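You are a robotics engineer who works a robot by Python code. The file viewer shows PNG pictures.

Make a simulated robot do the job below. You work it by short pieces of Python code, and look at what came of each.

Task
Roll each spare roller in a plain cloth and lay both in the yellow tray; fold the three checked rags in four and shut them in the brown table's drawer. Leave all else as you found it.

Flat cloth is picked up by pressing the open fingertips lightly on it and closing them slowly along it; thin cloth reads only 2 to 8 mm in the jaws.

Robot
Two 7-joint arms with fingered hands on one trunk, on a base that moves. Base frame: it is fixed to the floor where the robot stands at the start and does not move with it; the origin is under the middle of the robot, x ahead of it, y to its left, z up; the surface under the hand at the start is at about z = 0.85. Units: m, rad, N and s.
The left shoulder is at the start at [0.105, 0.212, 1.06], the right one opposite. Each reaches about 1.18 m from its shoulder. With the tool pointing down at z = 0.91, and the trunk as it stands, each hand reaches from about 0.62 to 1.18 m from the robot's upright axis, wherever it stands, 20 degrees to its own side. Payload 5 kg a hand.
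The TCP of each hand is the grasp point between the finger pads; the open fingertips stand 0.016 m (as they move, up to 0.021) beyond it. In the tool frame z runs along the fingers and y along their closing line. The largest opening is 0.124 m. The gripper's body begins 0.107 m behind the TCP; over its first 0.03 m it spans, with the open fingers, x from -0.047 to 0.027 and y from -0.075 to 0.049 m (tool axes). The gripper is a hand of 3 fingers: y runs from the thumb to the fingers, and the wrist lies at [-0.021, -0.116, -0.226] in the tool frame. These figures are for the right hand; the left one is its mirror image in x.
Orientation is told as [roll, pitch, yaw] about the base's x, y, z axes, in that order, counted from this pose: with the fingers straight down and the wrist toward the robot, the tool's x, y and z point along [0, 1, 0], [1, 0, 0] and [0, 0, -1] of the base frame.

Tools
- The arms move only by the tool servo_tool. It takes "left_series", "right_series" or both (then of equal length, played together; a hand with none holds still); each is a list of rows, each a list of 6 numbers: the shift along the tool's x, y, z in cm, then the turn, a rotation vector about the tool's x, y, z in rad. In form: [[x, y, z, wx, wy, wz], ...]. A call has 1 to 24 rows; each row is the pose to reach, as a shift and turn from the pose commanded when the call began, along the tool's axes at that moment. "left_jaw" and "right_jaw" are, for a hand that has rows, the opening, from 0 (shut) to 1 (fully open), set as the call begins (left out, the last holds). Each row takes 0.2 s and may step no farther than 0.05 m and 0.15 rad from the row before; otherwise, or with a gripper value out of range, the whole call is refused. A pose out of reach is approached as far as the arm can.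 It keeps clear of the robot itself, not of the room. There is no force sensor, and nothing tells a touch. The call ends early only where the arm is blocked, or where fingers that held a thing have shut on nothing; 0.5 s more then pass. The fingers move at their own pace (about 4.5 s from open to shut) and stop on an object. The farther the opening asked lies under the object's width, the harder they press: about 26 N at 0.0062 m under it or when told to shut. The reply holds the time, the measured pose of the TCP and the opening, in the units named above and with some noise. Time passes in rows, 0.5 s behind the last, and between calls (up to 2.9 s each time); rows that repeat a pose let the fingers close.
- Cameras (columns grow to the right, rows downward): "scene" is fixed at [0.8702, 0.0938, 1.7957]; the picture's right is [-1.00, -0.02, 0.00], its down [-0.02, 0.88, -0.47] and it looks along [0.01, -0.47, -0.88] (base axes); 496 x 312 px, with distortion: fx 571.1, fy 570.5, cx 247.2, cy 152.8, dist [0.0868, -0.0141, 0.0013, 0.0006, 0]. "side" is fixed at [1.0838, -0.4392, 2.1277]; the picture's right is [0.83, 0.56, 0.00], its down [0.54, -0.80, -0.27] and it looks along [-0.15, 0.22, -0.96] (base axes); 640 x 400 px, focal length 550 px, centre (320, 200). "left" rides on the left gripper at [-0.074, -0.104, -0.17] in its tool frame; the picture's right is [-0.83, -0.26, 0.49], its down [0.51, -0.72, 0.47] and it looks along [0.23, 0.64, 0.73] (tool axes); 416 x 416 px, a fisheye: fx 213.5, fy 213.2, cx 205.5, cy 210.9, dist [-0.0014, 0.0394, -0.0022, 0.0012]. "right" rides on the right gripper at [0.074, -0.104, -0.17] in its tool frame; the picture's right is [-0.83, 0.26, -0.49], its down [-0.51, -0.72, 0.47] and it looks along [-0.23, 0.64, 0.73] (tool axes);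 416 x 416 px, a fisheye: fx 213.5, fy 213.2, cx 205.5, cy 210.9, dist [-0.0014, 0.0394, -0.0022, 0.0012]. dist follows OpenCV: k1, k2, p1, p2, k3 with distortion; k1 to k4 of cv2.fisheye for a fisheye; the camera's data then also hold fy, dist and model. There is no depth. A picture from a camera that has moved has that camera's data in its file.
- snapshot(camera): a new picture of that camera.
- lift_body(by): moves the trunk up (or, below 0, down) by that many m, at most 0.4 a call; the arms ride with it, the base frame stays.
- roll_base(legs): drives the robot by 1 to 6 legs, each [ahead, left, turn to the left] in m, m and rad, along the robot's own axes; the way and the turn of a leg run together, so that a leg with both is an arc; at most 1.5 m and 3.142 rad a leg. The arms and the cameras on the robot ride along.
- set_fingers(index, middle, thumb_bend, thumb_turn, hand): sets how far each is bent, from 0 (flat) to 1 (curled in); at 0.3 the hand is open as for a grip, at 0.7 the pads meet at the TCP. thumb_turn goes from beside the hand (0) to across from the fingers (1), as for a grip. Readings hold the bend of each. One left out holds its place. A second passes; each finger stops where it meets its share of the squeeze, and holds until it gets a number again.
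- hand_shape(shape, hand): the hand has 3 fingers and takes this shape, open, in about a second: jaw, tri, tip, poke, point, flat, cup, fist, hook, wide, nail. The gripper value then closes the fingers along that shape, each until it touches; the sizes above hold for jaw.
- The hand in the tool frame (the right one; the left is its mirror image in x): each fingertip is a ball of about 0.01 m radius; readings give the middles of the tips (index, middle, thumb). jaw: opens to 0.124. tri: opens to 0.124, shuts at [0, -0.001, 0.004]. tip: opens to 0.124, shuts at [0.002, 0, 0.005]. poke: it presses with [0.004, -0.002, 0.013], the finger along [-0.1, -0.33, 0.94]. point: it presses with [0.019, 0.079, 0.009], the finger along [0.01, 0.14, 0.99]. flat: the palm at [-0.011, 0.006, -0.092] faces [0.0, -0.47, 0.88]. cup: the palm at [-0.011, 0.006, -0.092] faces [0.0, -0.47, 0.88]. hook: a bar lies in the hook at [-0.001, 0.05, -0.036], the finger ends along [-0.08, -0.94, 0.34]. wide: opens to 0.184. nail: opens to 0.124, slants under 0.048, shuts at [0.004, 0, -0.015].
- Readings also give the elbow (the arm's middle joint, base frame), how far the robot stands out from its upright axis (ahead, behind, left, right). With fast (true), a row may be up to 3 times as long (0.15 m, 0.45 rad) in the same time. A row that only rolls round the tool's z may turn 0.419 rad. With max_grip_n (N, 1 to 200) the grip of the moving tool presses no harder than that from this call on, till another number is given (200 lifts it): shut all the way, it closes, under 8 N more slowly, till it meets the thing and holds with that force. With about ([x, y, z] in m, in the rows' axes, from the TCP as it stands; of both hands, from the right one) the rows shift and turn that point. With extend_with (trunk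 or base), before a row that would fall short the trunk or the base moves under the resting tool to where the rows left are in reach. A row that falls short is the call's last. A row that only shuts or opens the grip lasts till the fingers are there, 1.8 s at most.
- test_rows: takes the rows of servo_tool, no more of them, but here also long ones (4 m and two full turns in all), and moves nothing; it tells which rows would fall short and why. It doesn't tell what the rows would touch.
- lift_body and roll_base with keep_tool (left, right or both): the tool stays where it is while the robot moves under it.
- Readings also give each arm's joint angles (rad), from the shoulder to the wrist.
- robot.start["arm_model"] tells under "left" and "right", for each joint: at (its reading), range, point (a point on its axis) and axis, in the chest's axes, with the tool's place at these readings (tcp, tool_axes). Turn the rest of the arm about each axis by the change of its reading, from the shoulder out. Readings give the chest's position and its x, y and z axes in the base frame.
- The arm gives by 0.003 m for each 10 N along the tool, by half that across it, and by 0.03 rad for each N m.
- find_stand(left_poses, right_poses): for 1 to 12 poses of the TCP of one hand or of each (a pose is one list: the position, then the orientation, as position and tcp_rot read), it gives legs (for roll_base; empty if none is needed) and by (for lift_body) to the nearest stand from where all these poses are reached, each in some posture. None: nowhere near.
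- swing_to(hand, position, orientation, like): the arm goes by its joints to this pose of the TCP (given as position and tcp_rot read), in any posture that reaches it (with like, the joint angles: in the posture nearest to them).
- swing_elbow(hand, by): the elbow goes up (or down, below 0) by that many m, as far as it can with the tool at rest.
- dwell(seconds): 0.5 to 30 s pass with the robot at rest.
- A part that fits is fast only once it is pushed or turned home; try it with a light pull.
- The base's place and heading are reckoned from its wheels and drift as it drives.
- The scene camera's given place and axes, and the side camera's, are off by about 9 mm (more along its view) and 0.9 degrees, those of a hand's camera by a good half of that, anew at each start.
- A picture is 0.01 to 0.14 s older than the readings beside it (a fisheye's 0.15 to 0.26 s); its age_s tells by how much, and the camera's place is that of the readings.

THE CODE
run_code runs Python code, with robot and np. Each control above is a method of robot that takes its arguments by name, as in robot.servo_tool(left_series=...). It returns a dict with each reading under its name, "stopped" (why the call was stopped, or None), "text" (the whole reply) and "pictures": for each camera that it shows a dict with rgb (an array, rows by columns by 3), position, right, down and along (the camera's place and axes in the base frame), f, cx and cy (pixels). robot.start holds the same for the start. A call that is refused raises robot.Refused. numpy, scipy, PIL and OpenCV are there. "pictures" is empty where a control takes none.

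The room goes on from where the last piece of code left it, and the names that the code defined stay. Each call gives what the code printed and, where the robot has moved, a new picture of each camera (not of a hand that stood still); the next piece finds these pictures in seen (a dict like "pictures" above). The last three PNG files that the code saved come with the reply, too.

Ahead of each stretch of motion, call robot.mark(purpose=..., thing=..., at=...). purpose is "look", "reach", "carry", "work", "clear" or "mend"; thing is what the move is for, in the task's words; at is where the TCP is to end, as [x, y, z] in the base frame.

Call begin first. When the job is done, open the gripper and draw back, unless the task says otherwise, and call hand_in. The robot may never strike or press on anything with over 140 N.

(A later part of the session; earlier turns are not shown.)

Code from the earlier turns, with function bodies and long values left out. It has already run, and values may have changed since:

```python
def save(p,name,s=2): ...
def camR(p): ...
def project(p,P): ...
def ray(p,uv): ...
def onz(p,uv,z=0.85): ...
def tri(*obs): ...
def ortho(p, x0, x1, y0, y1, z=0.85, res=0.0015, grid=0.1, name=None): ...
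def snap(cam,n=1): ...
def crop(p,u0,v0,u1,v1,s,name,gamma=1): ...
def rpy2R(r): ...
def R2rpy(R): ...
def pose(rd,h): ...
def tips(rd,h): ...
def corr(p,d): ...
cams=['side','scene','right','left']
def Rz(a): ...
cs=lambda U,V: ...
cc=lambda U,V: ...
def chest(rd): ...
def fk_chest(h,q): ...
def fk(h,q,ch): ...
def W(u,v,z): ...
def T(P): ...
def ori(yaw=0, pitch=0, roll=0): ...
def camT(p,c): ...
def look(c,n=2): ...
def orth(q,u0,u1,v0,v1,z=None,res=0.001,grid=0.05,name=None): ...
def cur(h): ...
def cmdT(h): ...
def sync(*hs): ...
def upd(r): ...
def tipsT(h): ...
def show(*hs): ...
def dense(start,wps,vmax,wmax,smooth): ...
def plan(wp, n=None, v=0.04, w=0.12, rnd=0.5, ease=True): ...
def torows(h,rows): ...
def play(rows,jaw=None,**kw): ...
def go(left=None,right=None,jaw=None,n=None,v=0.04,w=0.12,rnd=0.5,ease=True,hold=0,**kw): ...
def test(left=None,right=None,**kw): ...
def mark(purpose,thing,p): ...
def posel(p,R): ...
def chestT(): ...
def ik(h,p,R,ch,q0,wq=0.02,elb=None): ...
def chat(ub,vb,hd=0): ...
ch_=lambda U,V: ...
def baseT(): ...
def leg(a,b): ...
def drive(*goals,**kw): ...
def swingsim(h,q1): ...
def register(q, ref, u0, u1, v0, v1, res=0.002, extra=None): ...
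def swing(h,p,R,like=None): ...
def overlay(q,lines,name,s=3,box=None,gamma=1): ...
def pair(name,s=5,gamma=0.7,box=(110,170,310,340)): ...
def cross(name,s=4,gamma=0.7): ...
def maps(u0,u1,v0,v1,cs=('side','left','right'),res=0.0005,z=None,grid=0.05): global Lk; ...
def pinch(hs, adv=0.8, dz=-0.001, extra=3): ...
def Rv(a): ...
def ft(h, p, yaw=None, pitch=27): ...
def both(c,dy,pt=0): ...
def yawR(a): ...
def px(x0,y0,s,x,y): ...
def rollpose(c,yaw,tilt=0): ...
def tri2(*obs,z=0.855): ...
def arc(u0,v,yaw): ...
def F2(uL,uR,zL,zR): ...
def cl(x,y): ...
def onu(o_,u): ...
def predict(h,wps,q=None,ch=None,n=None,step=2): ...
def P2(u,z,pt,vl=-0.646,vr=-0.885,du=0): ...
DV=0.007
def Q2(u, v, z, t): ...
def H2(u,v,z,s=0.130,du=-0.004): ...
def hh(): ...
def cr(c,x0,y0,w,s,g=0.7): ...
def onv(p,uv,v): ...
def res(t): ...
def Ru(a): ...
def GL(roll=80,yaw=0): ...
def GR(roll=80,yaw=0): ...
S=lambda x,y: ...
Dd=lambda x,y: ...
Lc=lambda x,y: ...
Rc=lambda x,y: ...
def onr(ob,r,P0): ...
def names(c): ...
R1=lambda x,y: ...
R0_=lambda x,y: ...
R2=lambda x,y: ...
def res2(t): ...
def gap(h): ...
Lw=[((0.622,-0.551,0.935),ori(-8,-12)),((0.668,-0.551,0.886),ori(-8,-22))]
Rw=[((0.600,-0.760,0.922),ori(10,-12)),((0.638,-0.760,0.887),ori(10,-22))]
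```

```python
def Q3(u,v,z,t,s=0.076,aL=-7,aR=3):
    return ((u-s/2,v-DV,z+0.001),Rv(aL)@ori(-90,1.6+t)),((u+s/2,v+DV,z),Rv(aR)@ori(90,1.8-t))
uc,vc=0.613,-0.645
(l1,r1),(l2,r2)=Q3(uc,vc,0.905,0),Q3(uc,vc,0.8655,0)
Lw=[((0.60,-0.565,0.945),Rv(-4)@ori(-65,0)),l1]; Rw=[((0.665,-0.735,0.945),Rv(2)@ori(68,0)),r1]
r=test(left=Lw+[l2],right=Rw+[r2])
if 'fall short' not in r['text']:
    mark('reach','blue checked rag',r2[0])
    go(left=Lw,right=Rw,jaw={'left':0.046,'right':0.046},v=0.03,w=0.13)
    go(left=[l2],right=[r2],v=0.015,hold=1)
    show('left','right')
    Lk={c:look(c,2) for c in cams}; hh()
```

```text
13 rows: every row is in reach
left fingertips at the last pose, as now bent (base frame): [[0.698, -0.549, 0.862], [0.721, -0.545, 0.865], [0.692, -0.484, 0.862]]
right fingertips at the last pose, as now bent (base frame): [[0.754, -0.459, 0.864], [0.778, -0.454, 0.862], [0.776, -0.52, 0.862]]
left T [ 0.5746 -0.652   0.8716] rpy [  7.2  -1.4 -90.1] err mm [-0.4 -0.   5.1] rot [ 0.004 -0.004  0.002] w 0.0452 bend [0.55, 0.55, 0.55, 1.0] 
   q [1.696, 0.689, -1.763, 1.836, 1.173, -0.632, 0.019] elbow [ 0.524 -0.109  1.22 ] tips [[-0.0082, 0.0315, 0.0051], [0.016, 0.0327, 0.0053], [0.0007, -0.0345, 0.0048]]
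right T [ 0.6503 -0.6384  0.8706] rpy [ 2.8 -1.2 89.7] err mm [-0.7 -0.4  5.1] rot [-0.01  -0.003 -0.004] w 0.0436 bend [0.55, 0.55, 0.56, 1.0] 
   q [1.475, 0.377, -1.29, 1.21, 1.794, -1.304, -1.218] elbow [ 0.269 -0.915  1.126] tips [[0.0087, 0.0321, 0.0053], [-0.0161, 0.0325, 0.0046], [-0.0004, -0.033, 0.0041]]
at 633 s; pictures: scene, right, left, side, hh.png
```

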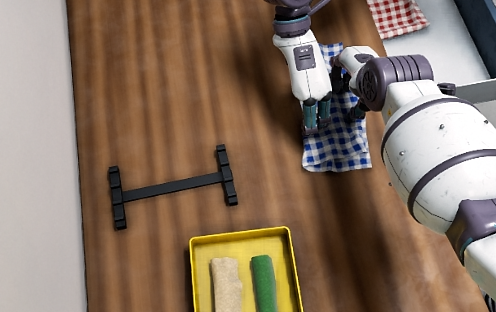

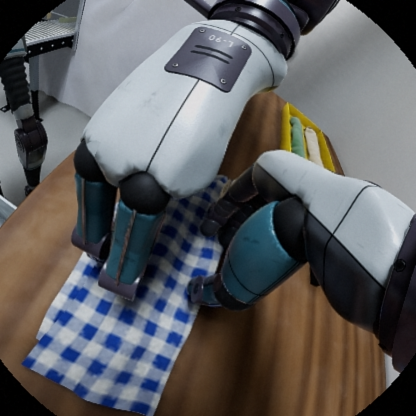

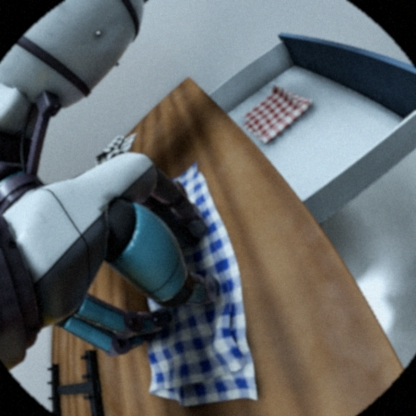

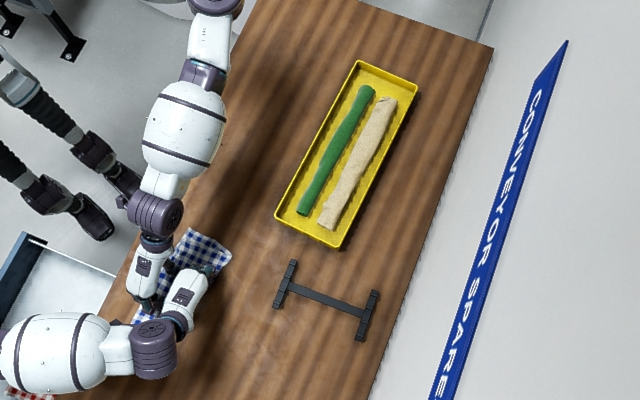

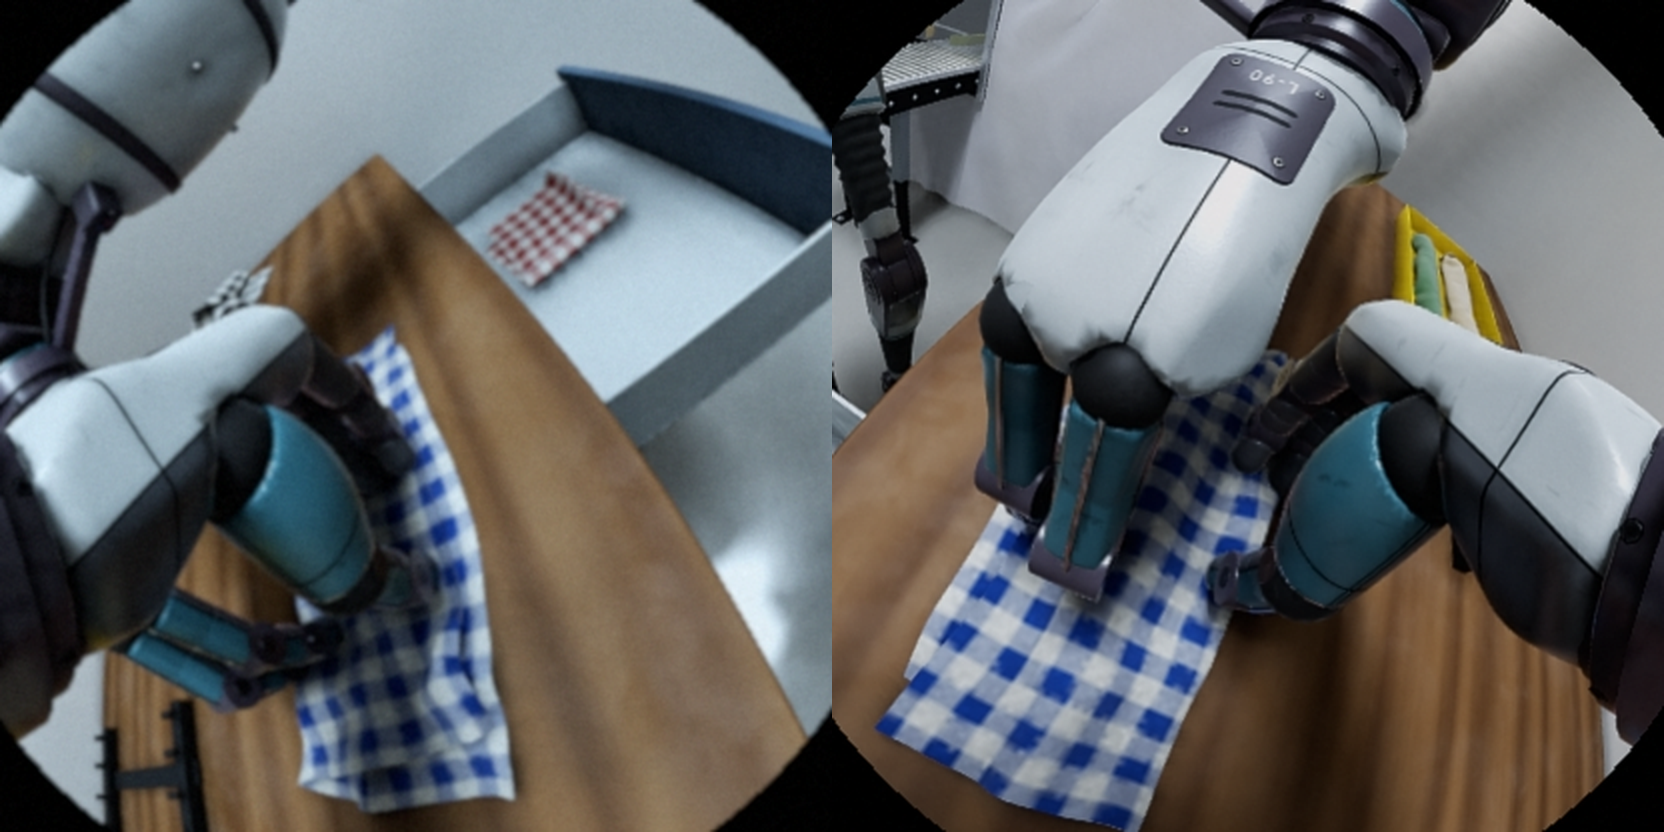

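```python
show('left','right')
maps(0.15,0.95,-1.22,-0.40)
hh()
```

```text
left T [ 0.5746 -0.652   0.8716] rpy [  7.2  -1.4 -90.1] err mm [-0.4 -0.   5.1] rot [ 0.004 -0.004  0.002] w 0.0452 bend [0.55, 0.55, 0.55, 1.0] 
   q [1.696, 0.689, -1.763, 1.836, 1.173, -0.632, 0.019] elbow [ 0.524 -0.109  1.22 ] tips [[-0.0082, 0.0315, 0.0051], [0.016, 0.0327, 0.0053], [0.0007, -0.0345, 0.0048]]
right T [ 0.6503 -0.6384  0.8706] rpy [ 2.8 -1.2 89.7] err mm [-0.7 -0.4  5.1] rot [-0.01  -0.003 -0.004] w 0.0436 bend [0.55, 0.55, 0.56, 1.0] 
   q [1.475, 0.377, -1.29, 1.21, 1.794, -1.304, -1.218] elbow [ 0.269 -0.915  1.126] tips [[0.0087, 0.0321, 0.0053], [-0.0161, 0.0325, 0.0046], [-0.0004, -0.033, 0.0041]]
at 633 s; pictures: o1.png, o2.png, hh.png
```

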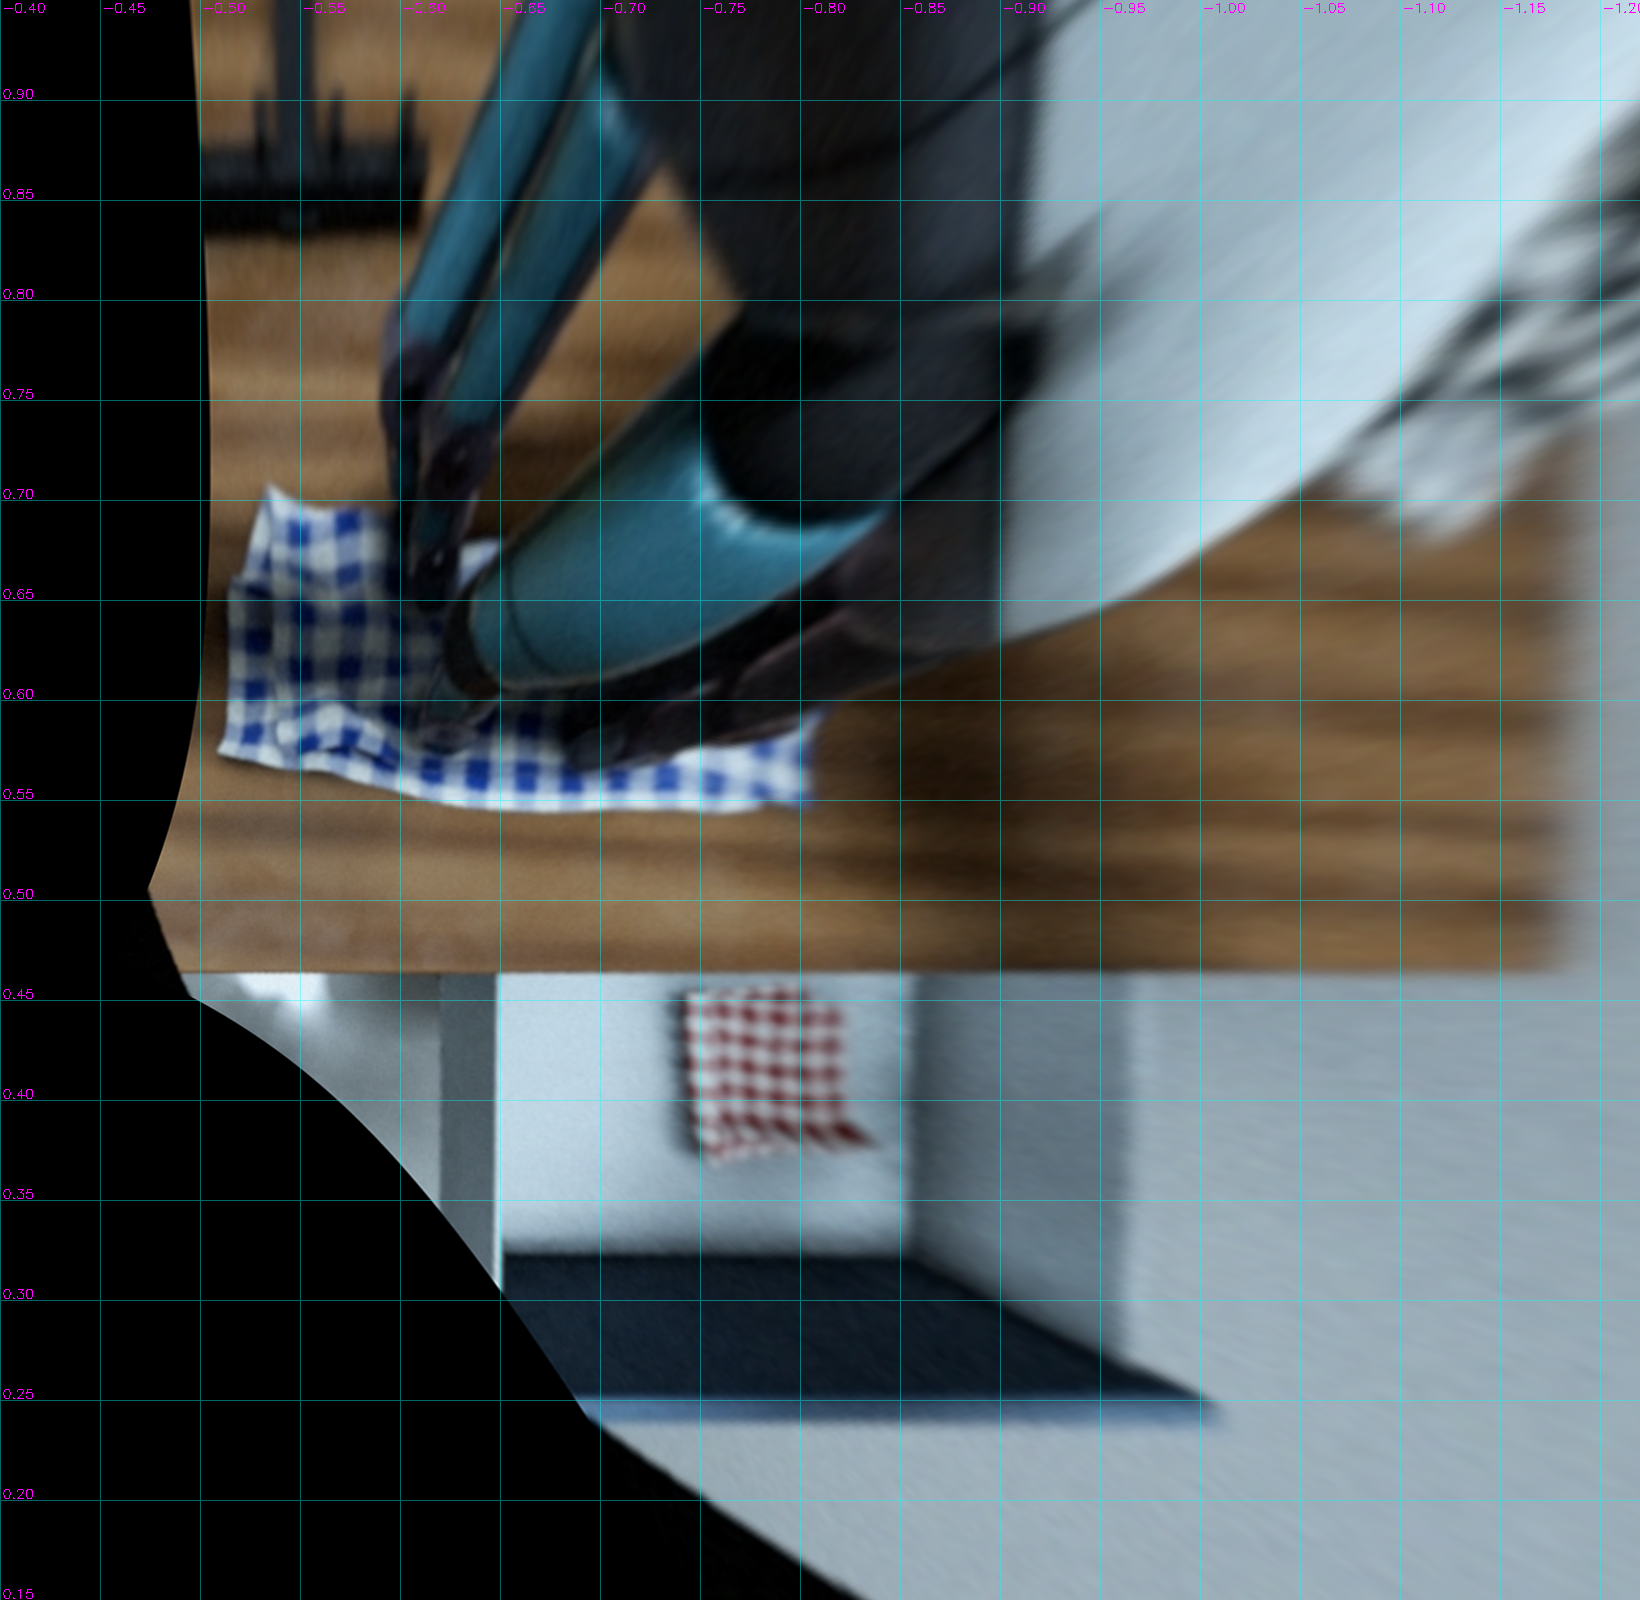

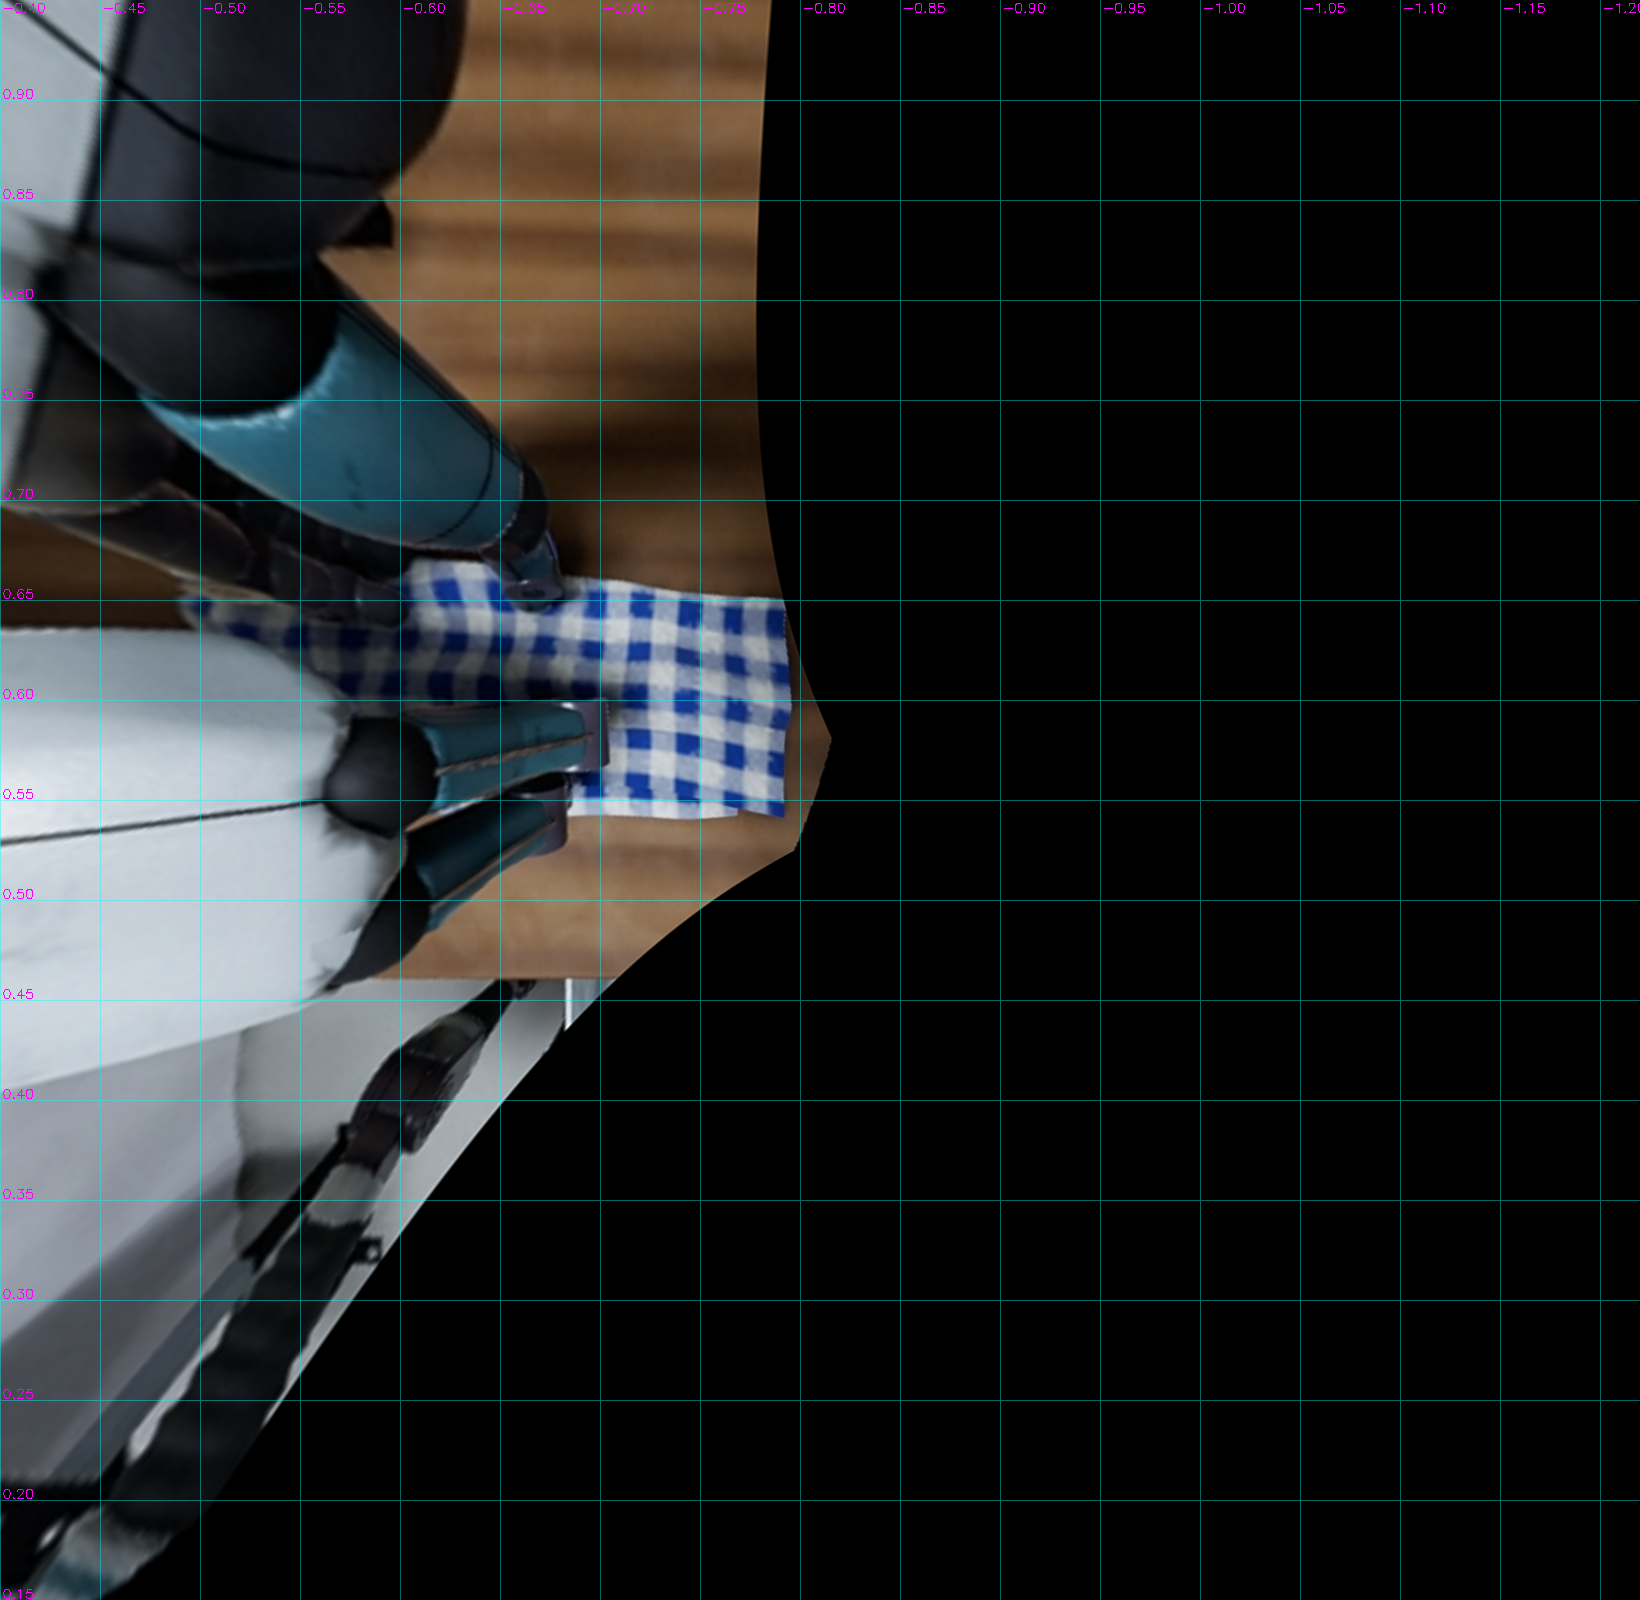

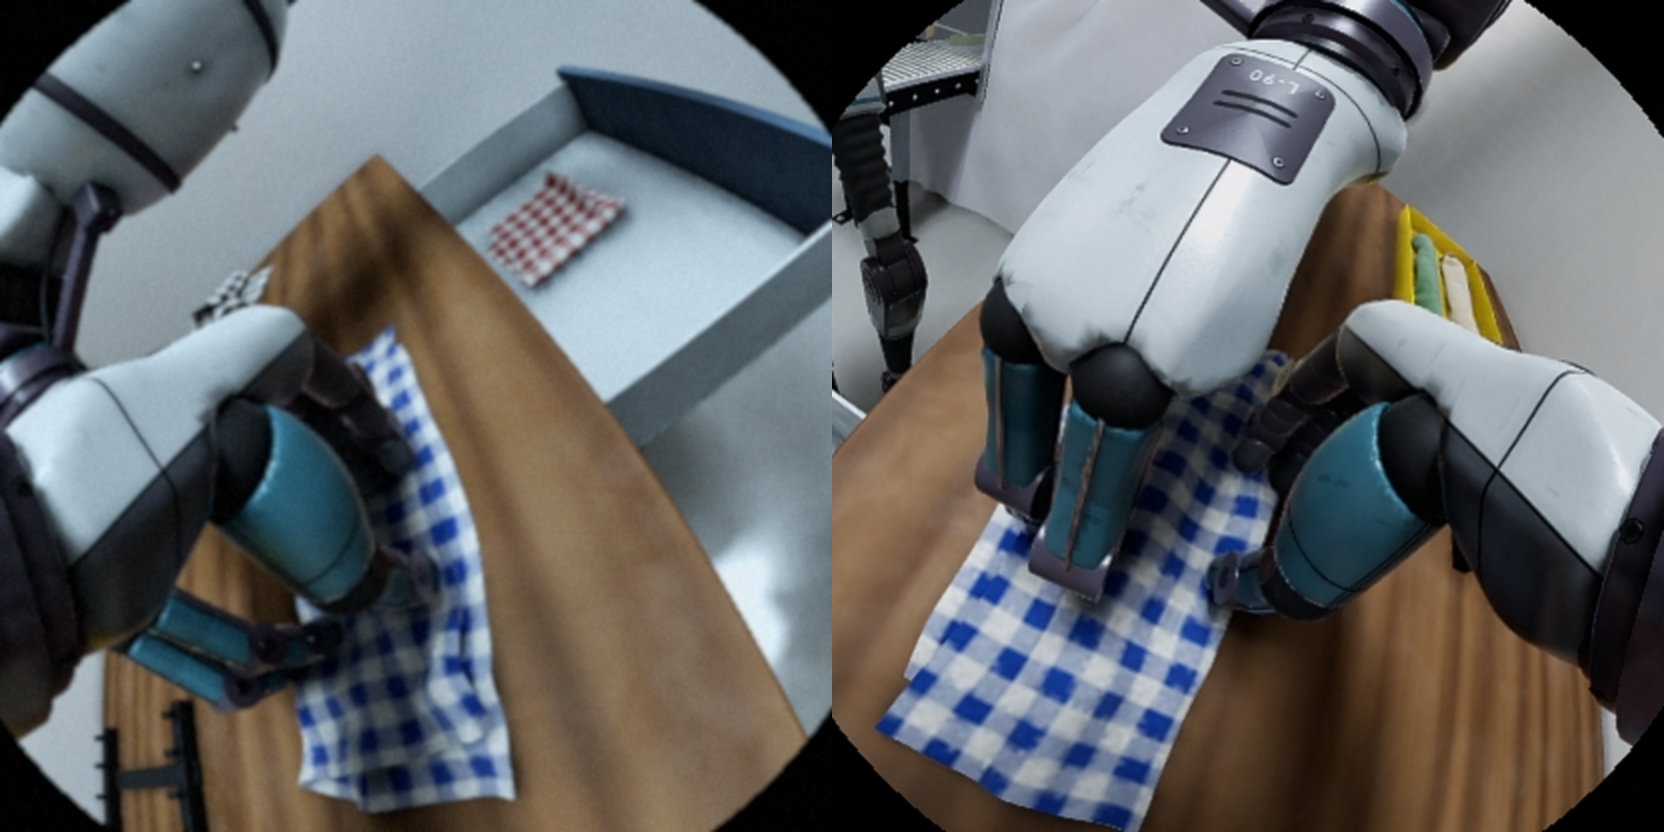

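```python
mark('work','blue checked rag: pinch the middle of the strip for the second fold',(uc,vc,0.87))
r=go(left=[l2],right=[r2],jaw={'left':0,'right':0},n=8,max_grip_n=11)
print(gap('left'),gap('right'))
l3,r3=Q3(uc,vc,0.925,0)
mark('work','blue checked rag: lift the strip by its middle',(uc,vc,0.925))
r=go(left=[l3],right=[r3],v=0.02)
print(r['stopped'],gap('left'),gap('right'))
maps(0.40,0.80,-0.9,-0.40)
hh()
```

```text
(0.023, 0.025) (0.0212, 0.0284)
None (0.0225, 0.0239) (0.0194, 0.0283)
at 639 s; pictures: scene, right, left, side, o1.png, o2.png, hh.png
```

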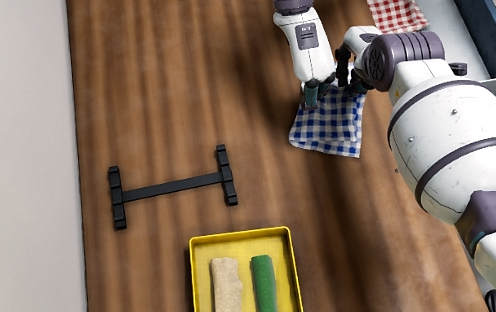

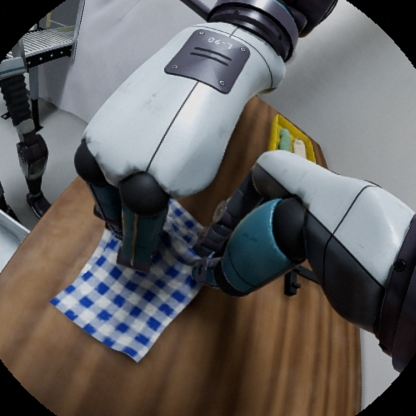

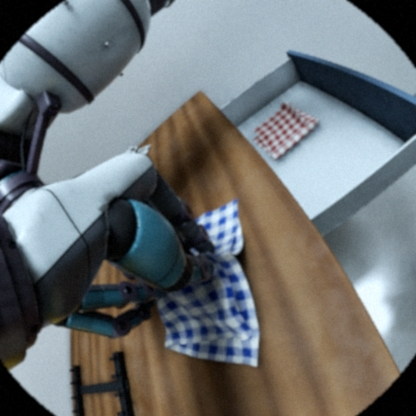

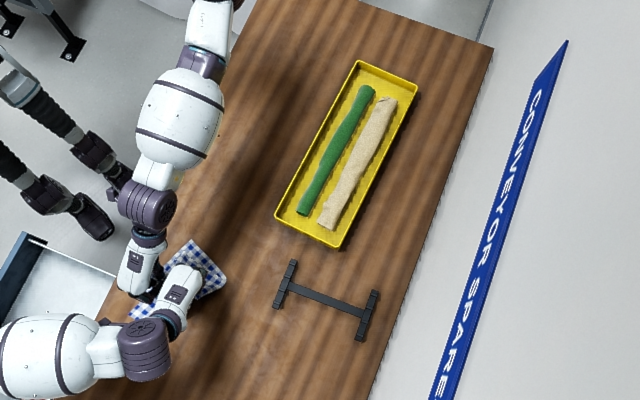

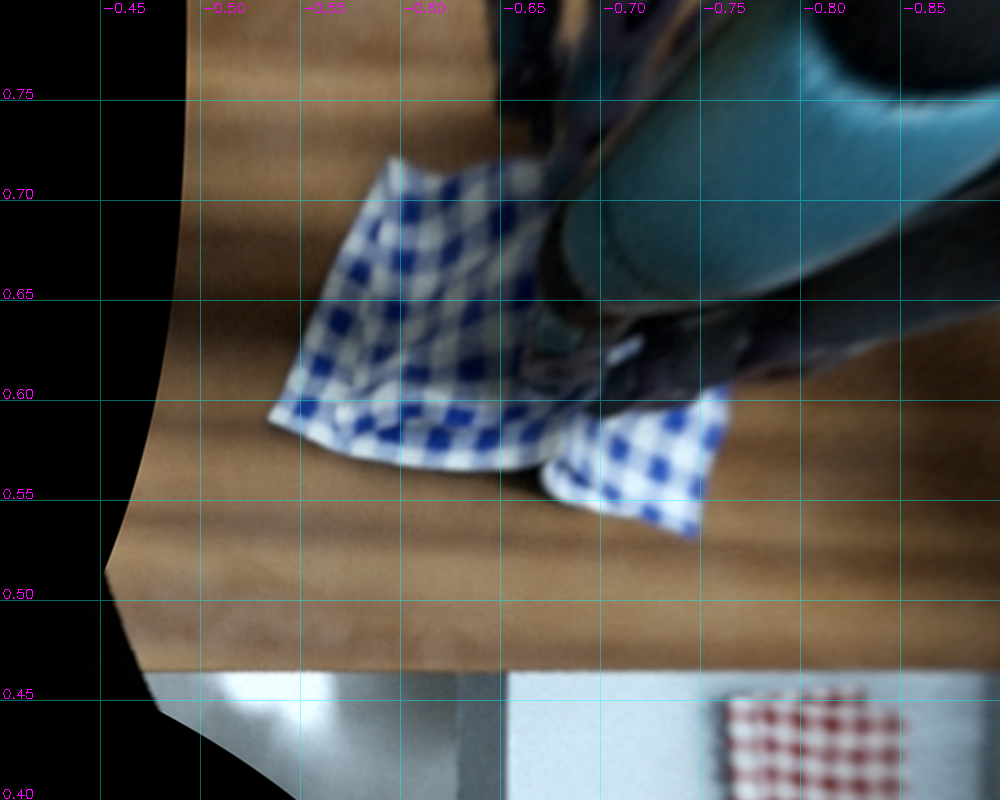

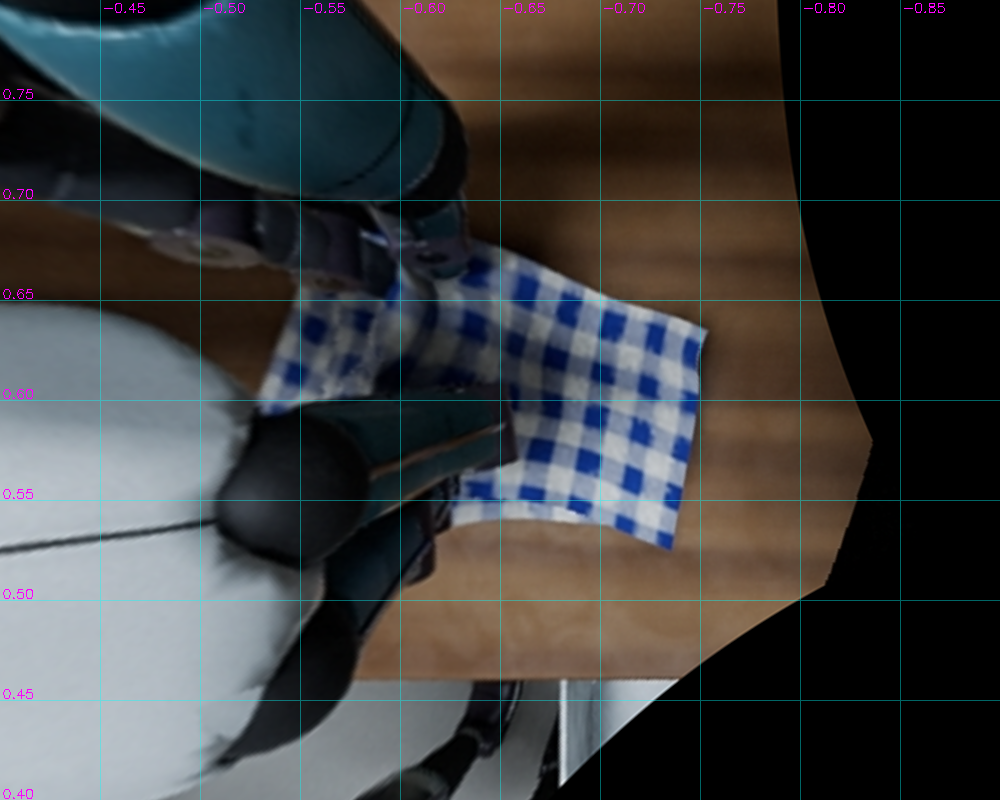

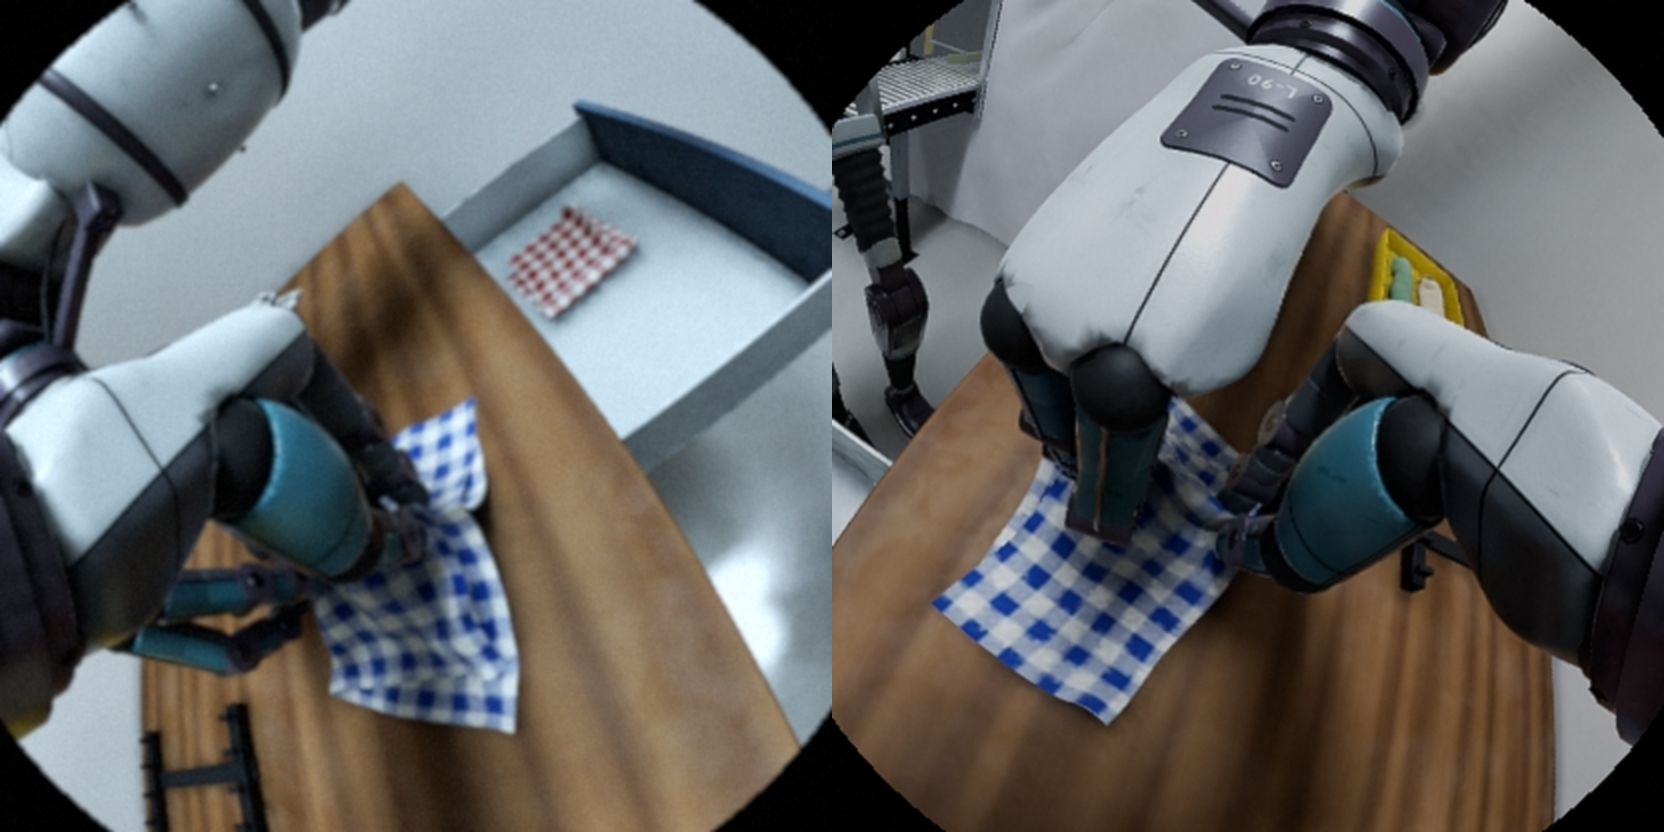

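```python
l4,r4=Q3(uc,vc,1.012,0)
mark('work','blue checked rag: lift the strip by its middle',(uc,vc,1.012))
r=go(left=[l4],right=[r4],v=0.025)
print(r['stopped'],gap('left'),gap('right'))
Lk={c:look(c,2) for c in cams}
hh()
crop(Lk['scene'],250,40,400,190,6,'sc.png',0.8)
```

```text
None (0.0225, 0.0239) (0.0191, 0.0283)
at 641 s; pictures: scene, right, left, side, hh.png, sc.png
```

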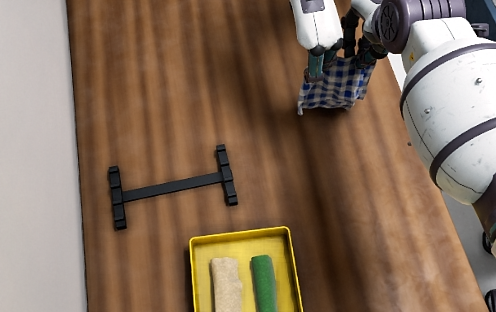

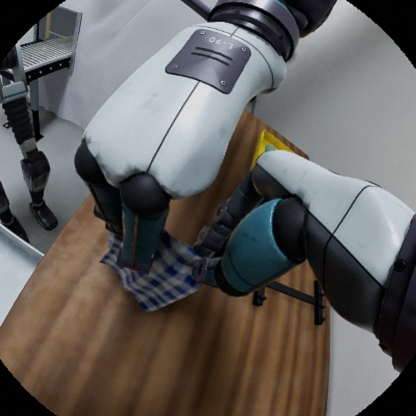

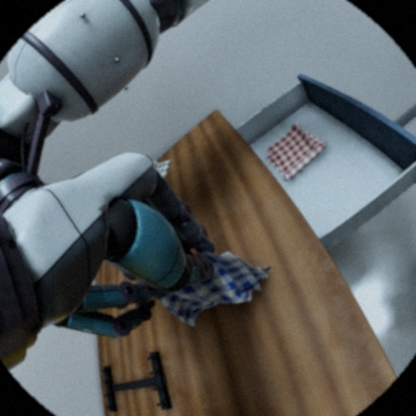

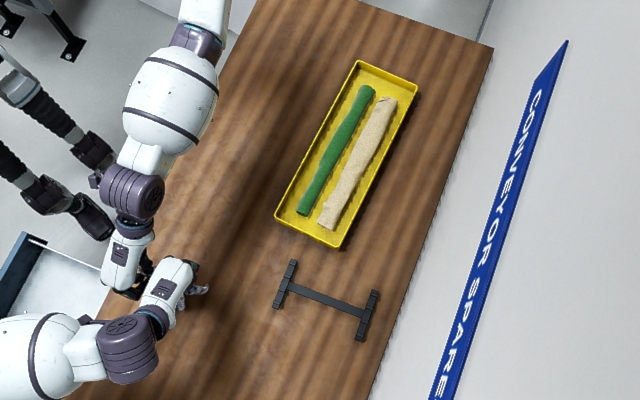

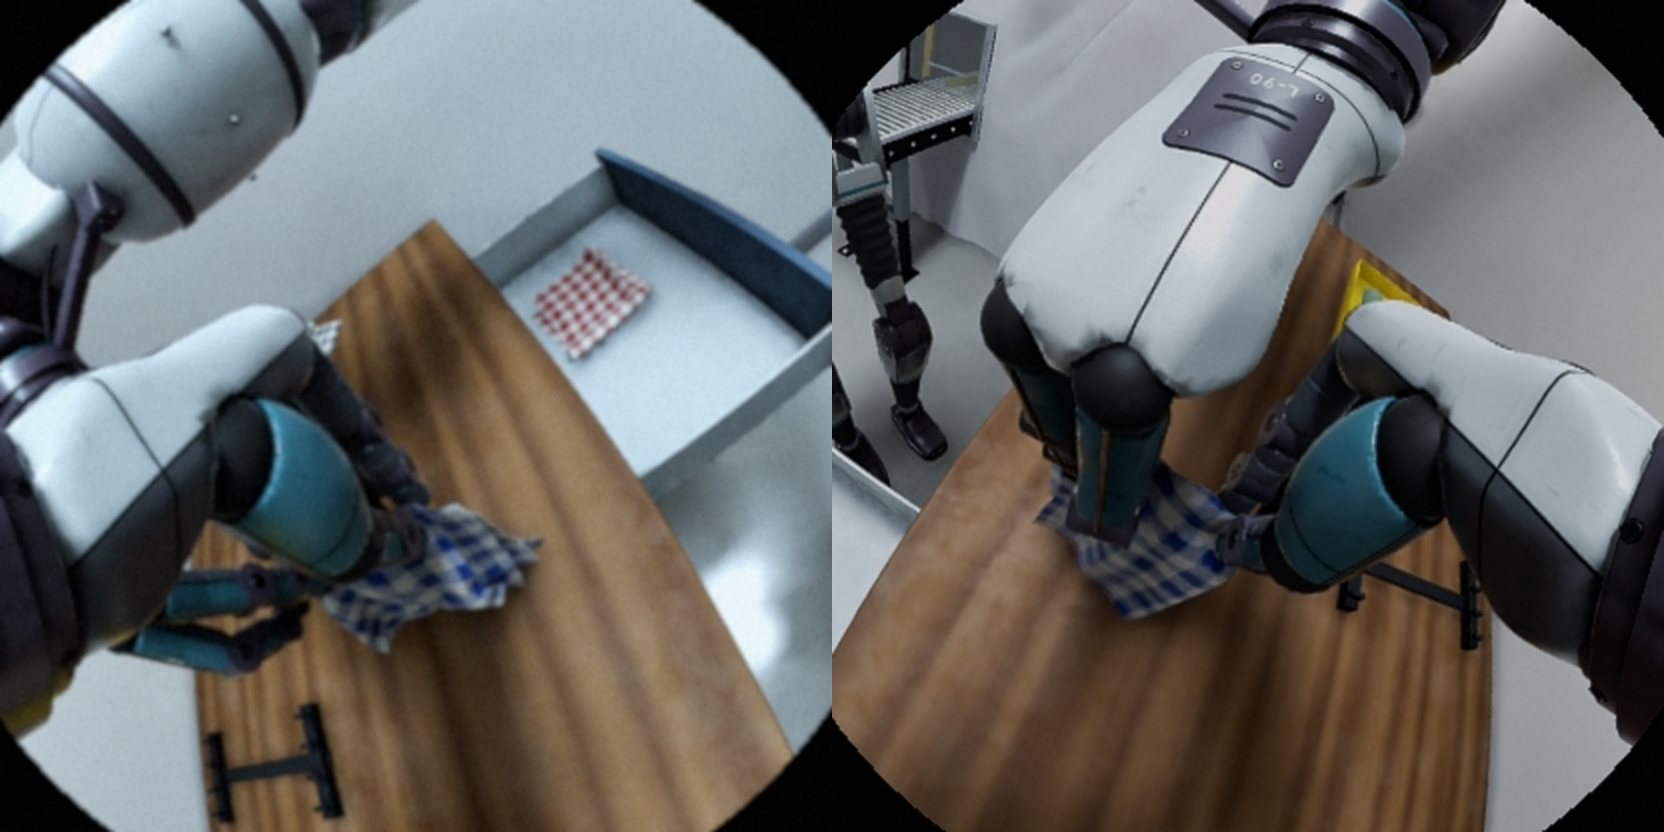

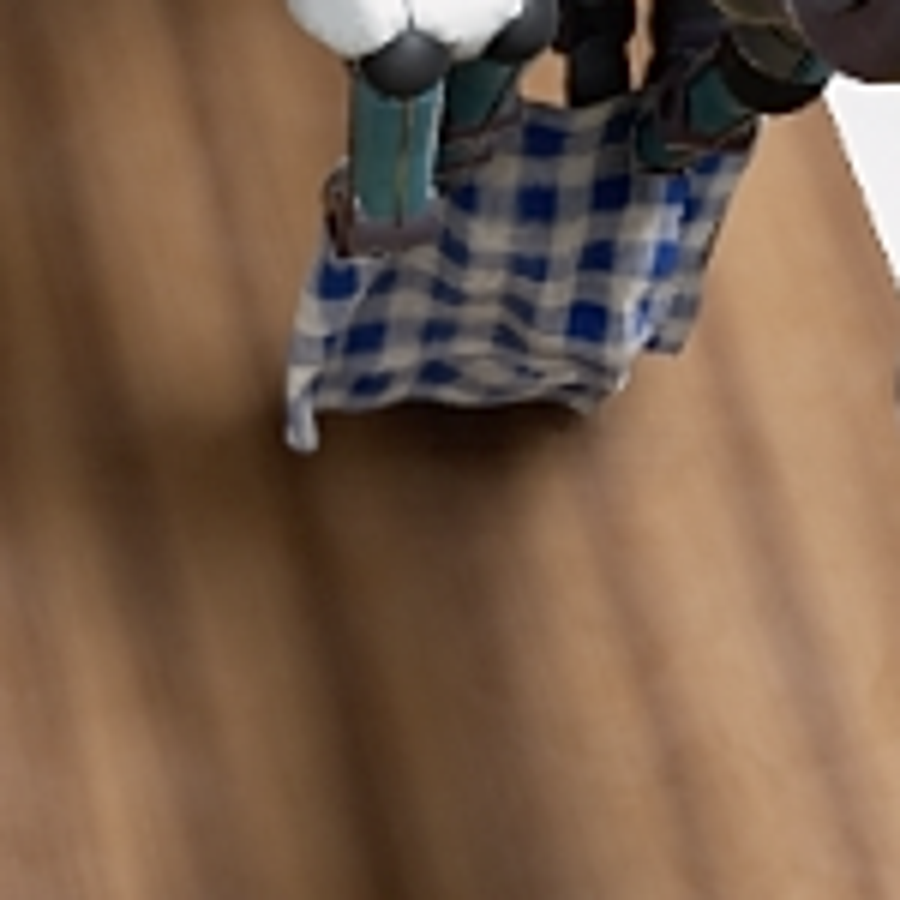

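```python
ud=0.340
path=[(0.56,-0.700,1.025,0),(0.42,-0.735,1.02,-8),(ud,-0.740,0.965,-18),(ud,-0.718,0.925,-21),(ud,-0.710,0.890,-22)]
Lw=[Q3(*p)[0] for p in path]; Rw=[Q3(*p)[1] for p in path]
r=test(left=Lw,right=Rw); print(r['text'][:600])
predict('left',Lw,step=3); print(); predict('right',Rw,step=3)
```

```text
12 rows: every row is in reach
left fingertips at the last pose, as now bent (base frame): [[0.439, -0.641, 0.883], [0.462, -0.636, 0.887], [0.443, -0.622, 0.892]]
right fingertips at the last pose, as now bent (base frame): [[0.506, -0.606, 0.887], [0.528, -0.596, 0.888], [0.517, -0.621, 0.881]]
every row is in reach
left fingertips at the last pose, as now bent (base frame): [[0.439, -0.641, 0.883], [0.462, -0.636, 0.887], [0.443, -0.622, 0.892]]
right fingertips at the last pose, as now bent (base frame): [[0.506, -0.606, 0.887], [0.528, -0.596, 0.888], [0.517, -0.621, 0.881]]
   [ 0.564 -0.663  1.016] elbow [ 0.531 -0.102  1.293] q [ 1.88  0.71 -1.68  1.95  1.34 -0.78  0.05] err 0.0000
   [ 0.474 -0.719  1.024] elbow [ 0.547 -0.174  1.299] q [ 1.89  0.56 -1.68  2.04  1.18 -0.91  0.35] err 0.0000
   [ 0.365 -0.742  1.008] elbow [ 0.551 -0.267  1.302] q [ 1.9   0.36 -1.71  2.12  1.1  -1.1   0.62] err 0.0000
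   [ 0.302 -0.73   0.931] elbow [ 0.54  -0.335  1.269] q [ 1.84  0.22 -1.81  2.1   1.07 -1.23  0.75] err 0.0000
   [ 0.302 -0.717  0.891] elbow [ 0.538 -0.333  1.247] q [ 1.8   0.22 -1.86  2.08  1.02 -1.22  0.75] err 0.0000

   [ 0.64  -0.649  1.015] elbow [ 0.27  -0.948  1.188] q [ 1.61  0.45 -1.23  1.35  1.87 -1.42 -1.07] err 0.0000
   [ 0.55  -0.705  1.023] elbow [ 0.183 -1.02   1.18 ] q [ 1.54  0.67 -1.18  1.61  1.94 -1.4  -1.05] err 0.0000
   [ 0.441 -0.728  1.007] elbow [ 0.07  -1.07   1.165] q [ 1.39  0.91 -1.12  1.85  2.05 -1.31 -1.11] err 0.0000
   [ 0.378 -0.716  0.93 ] elbow [-0.001 -1.075  1.132] q [ 1.17  1.01 -1.1   1.9   2.16 -1.18 -1.33] err 0.0000
   [ 0.378 -0.703  0.89 ] elbow [ 0.002 -1.066  1.111] q [ 1.11  0.97 -1.12  1.86  2.16 -1.14 -1.39] err 0.0000
at 642 s; pictures: scene, side
```

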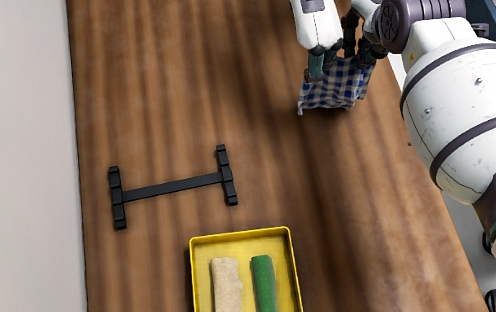

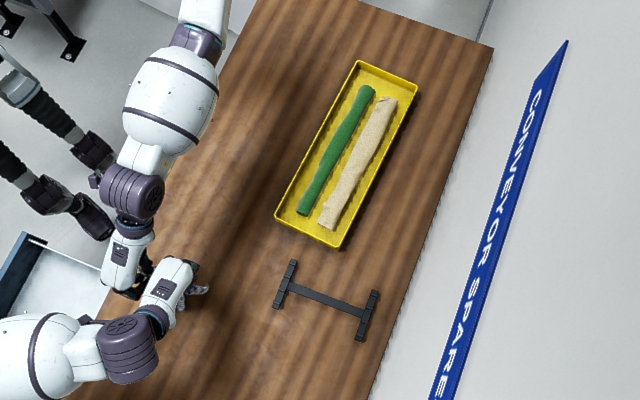

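```python
mark('carry','blue checked rag: into the drawer',(ud,-0.710,0.890))
r=go(left=Lw,right=Rw,v=0.032)
print(r['stopped'],gap('left'),gap('right')); show()
maps(0.15,0.55,-1.10,-0.60,z=0.736)
hh()
```

```text
None (0.0223, 0.0254) (0.0197, 0.0283)
left T [ 0.3018 -0.7165  0.8917] rpy [  7.4  20.4 -87.4] err mm [-0.2  0.5  0.7] rot [0.003 0.001 0.   ] w 0.0 bend [0.7, 0.71, 0.69, 1.0] 
   q [1.801, 0.22, -1.864, 2.082, 1.023, -1.213, 0.75] elbow [ 0.537 -0.333  1.249] tips [[-0.008, 0.0054, 0.0056], [0.016, 0.0055, 0.0053], [0.001, -0.015, 0.0043]]
right T [ 0.3773 -0.7034  0.8911] rpy [  3.3 -23.6  88.9] err mm [-0.7 -0.4  1.1] rot [-0.003 -0.     0.004] w 0.0 bend [0.71, 0.7, 0.68, 1.0] 
   q [1.11, 0.972, -1.112, 1.859, 2.152, -1.152, -1.384] elbow [ 0.001 -1.065  1.111] tips [[0.0089, 0.0017, 0.005], [-0.0151, 0.0068, 0.0053], [0.0011, -0.0164, 0.0039]]
at 646 s; pictures: scene, right, left, side, o1.png, o2.png, hh.png
```

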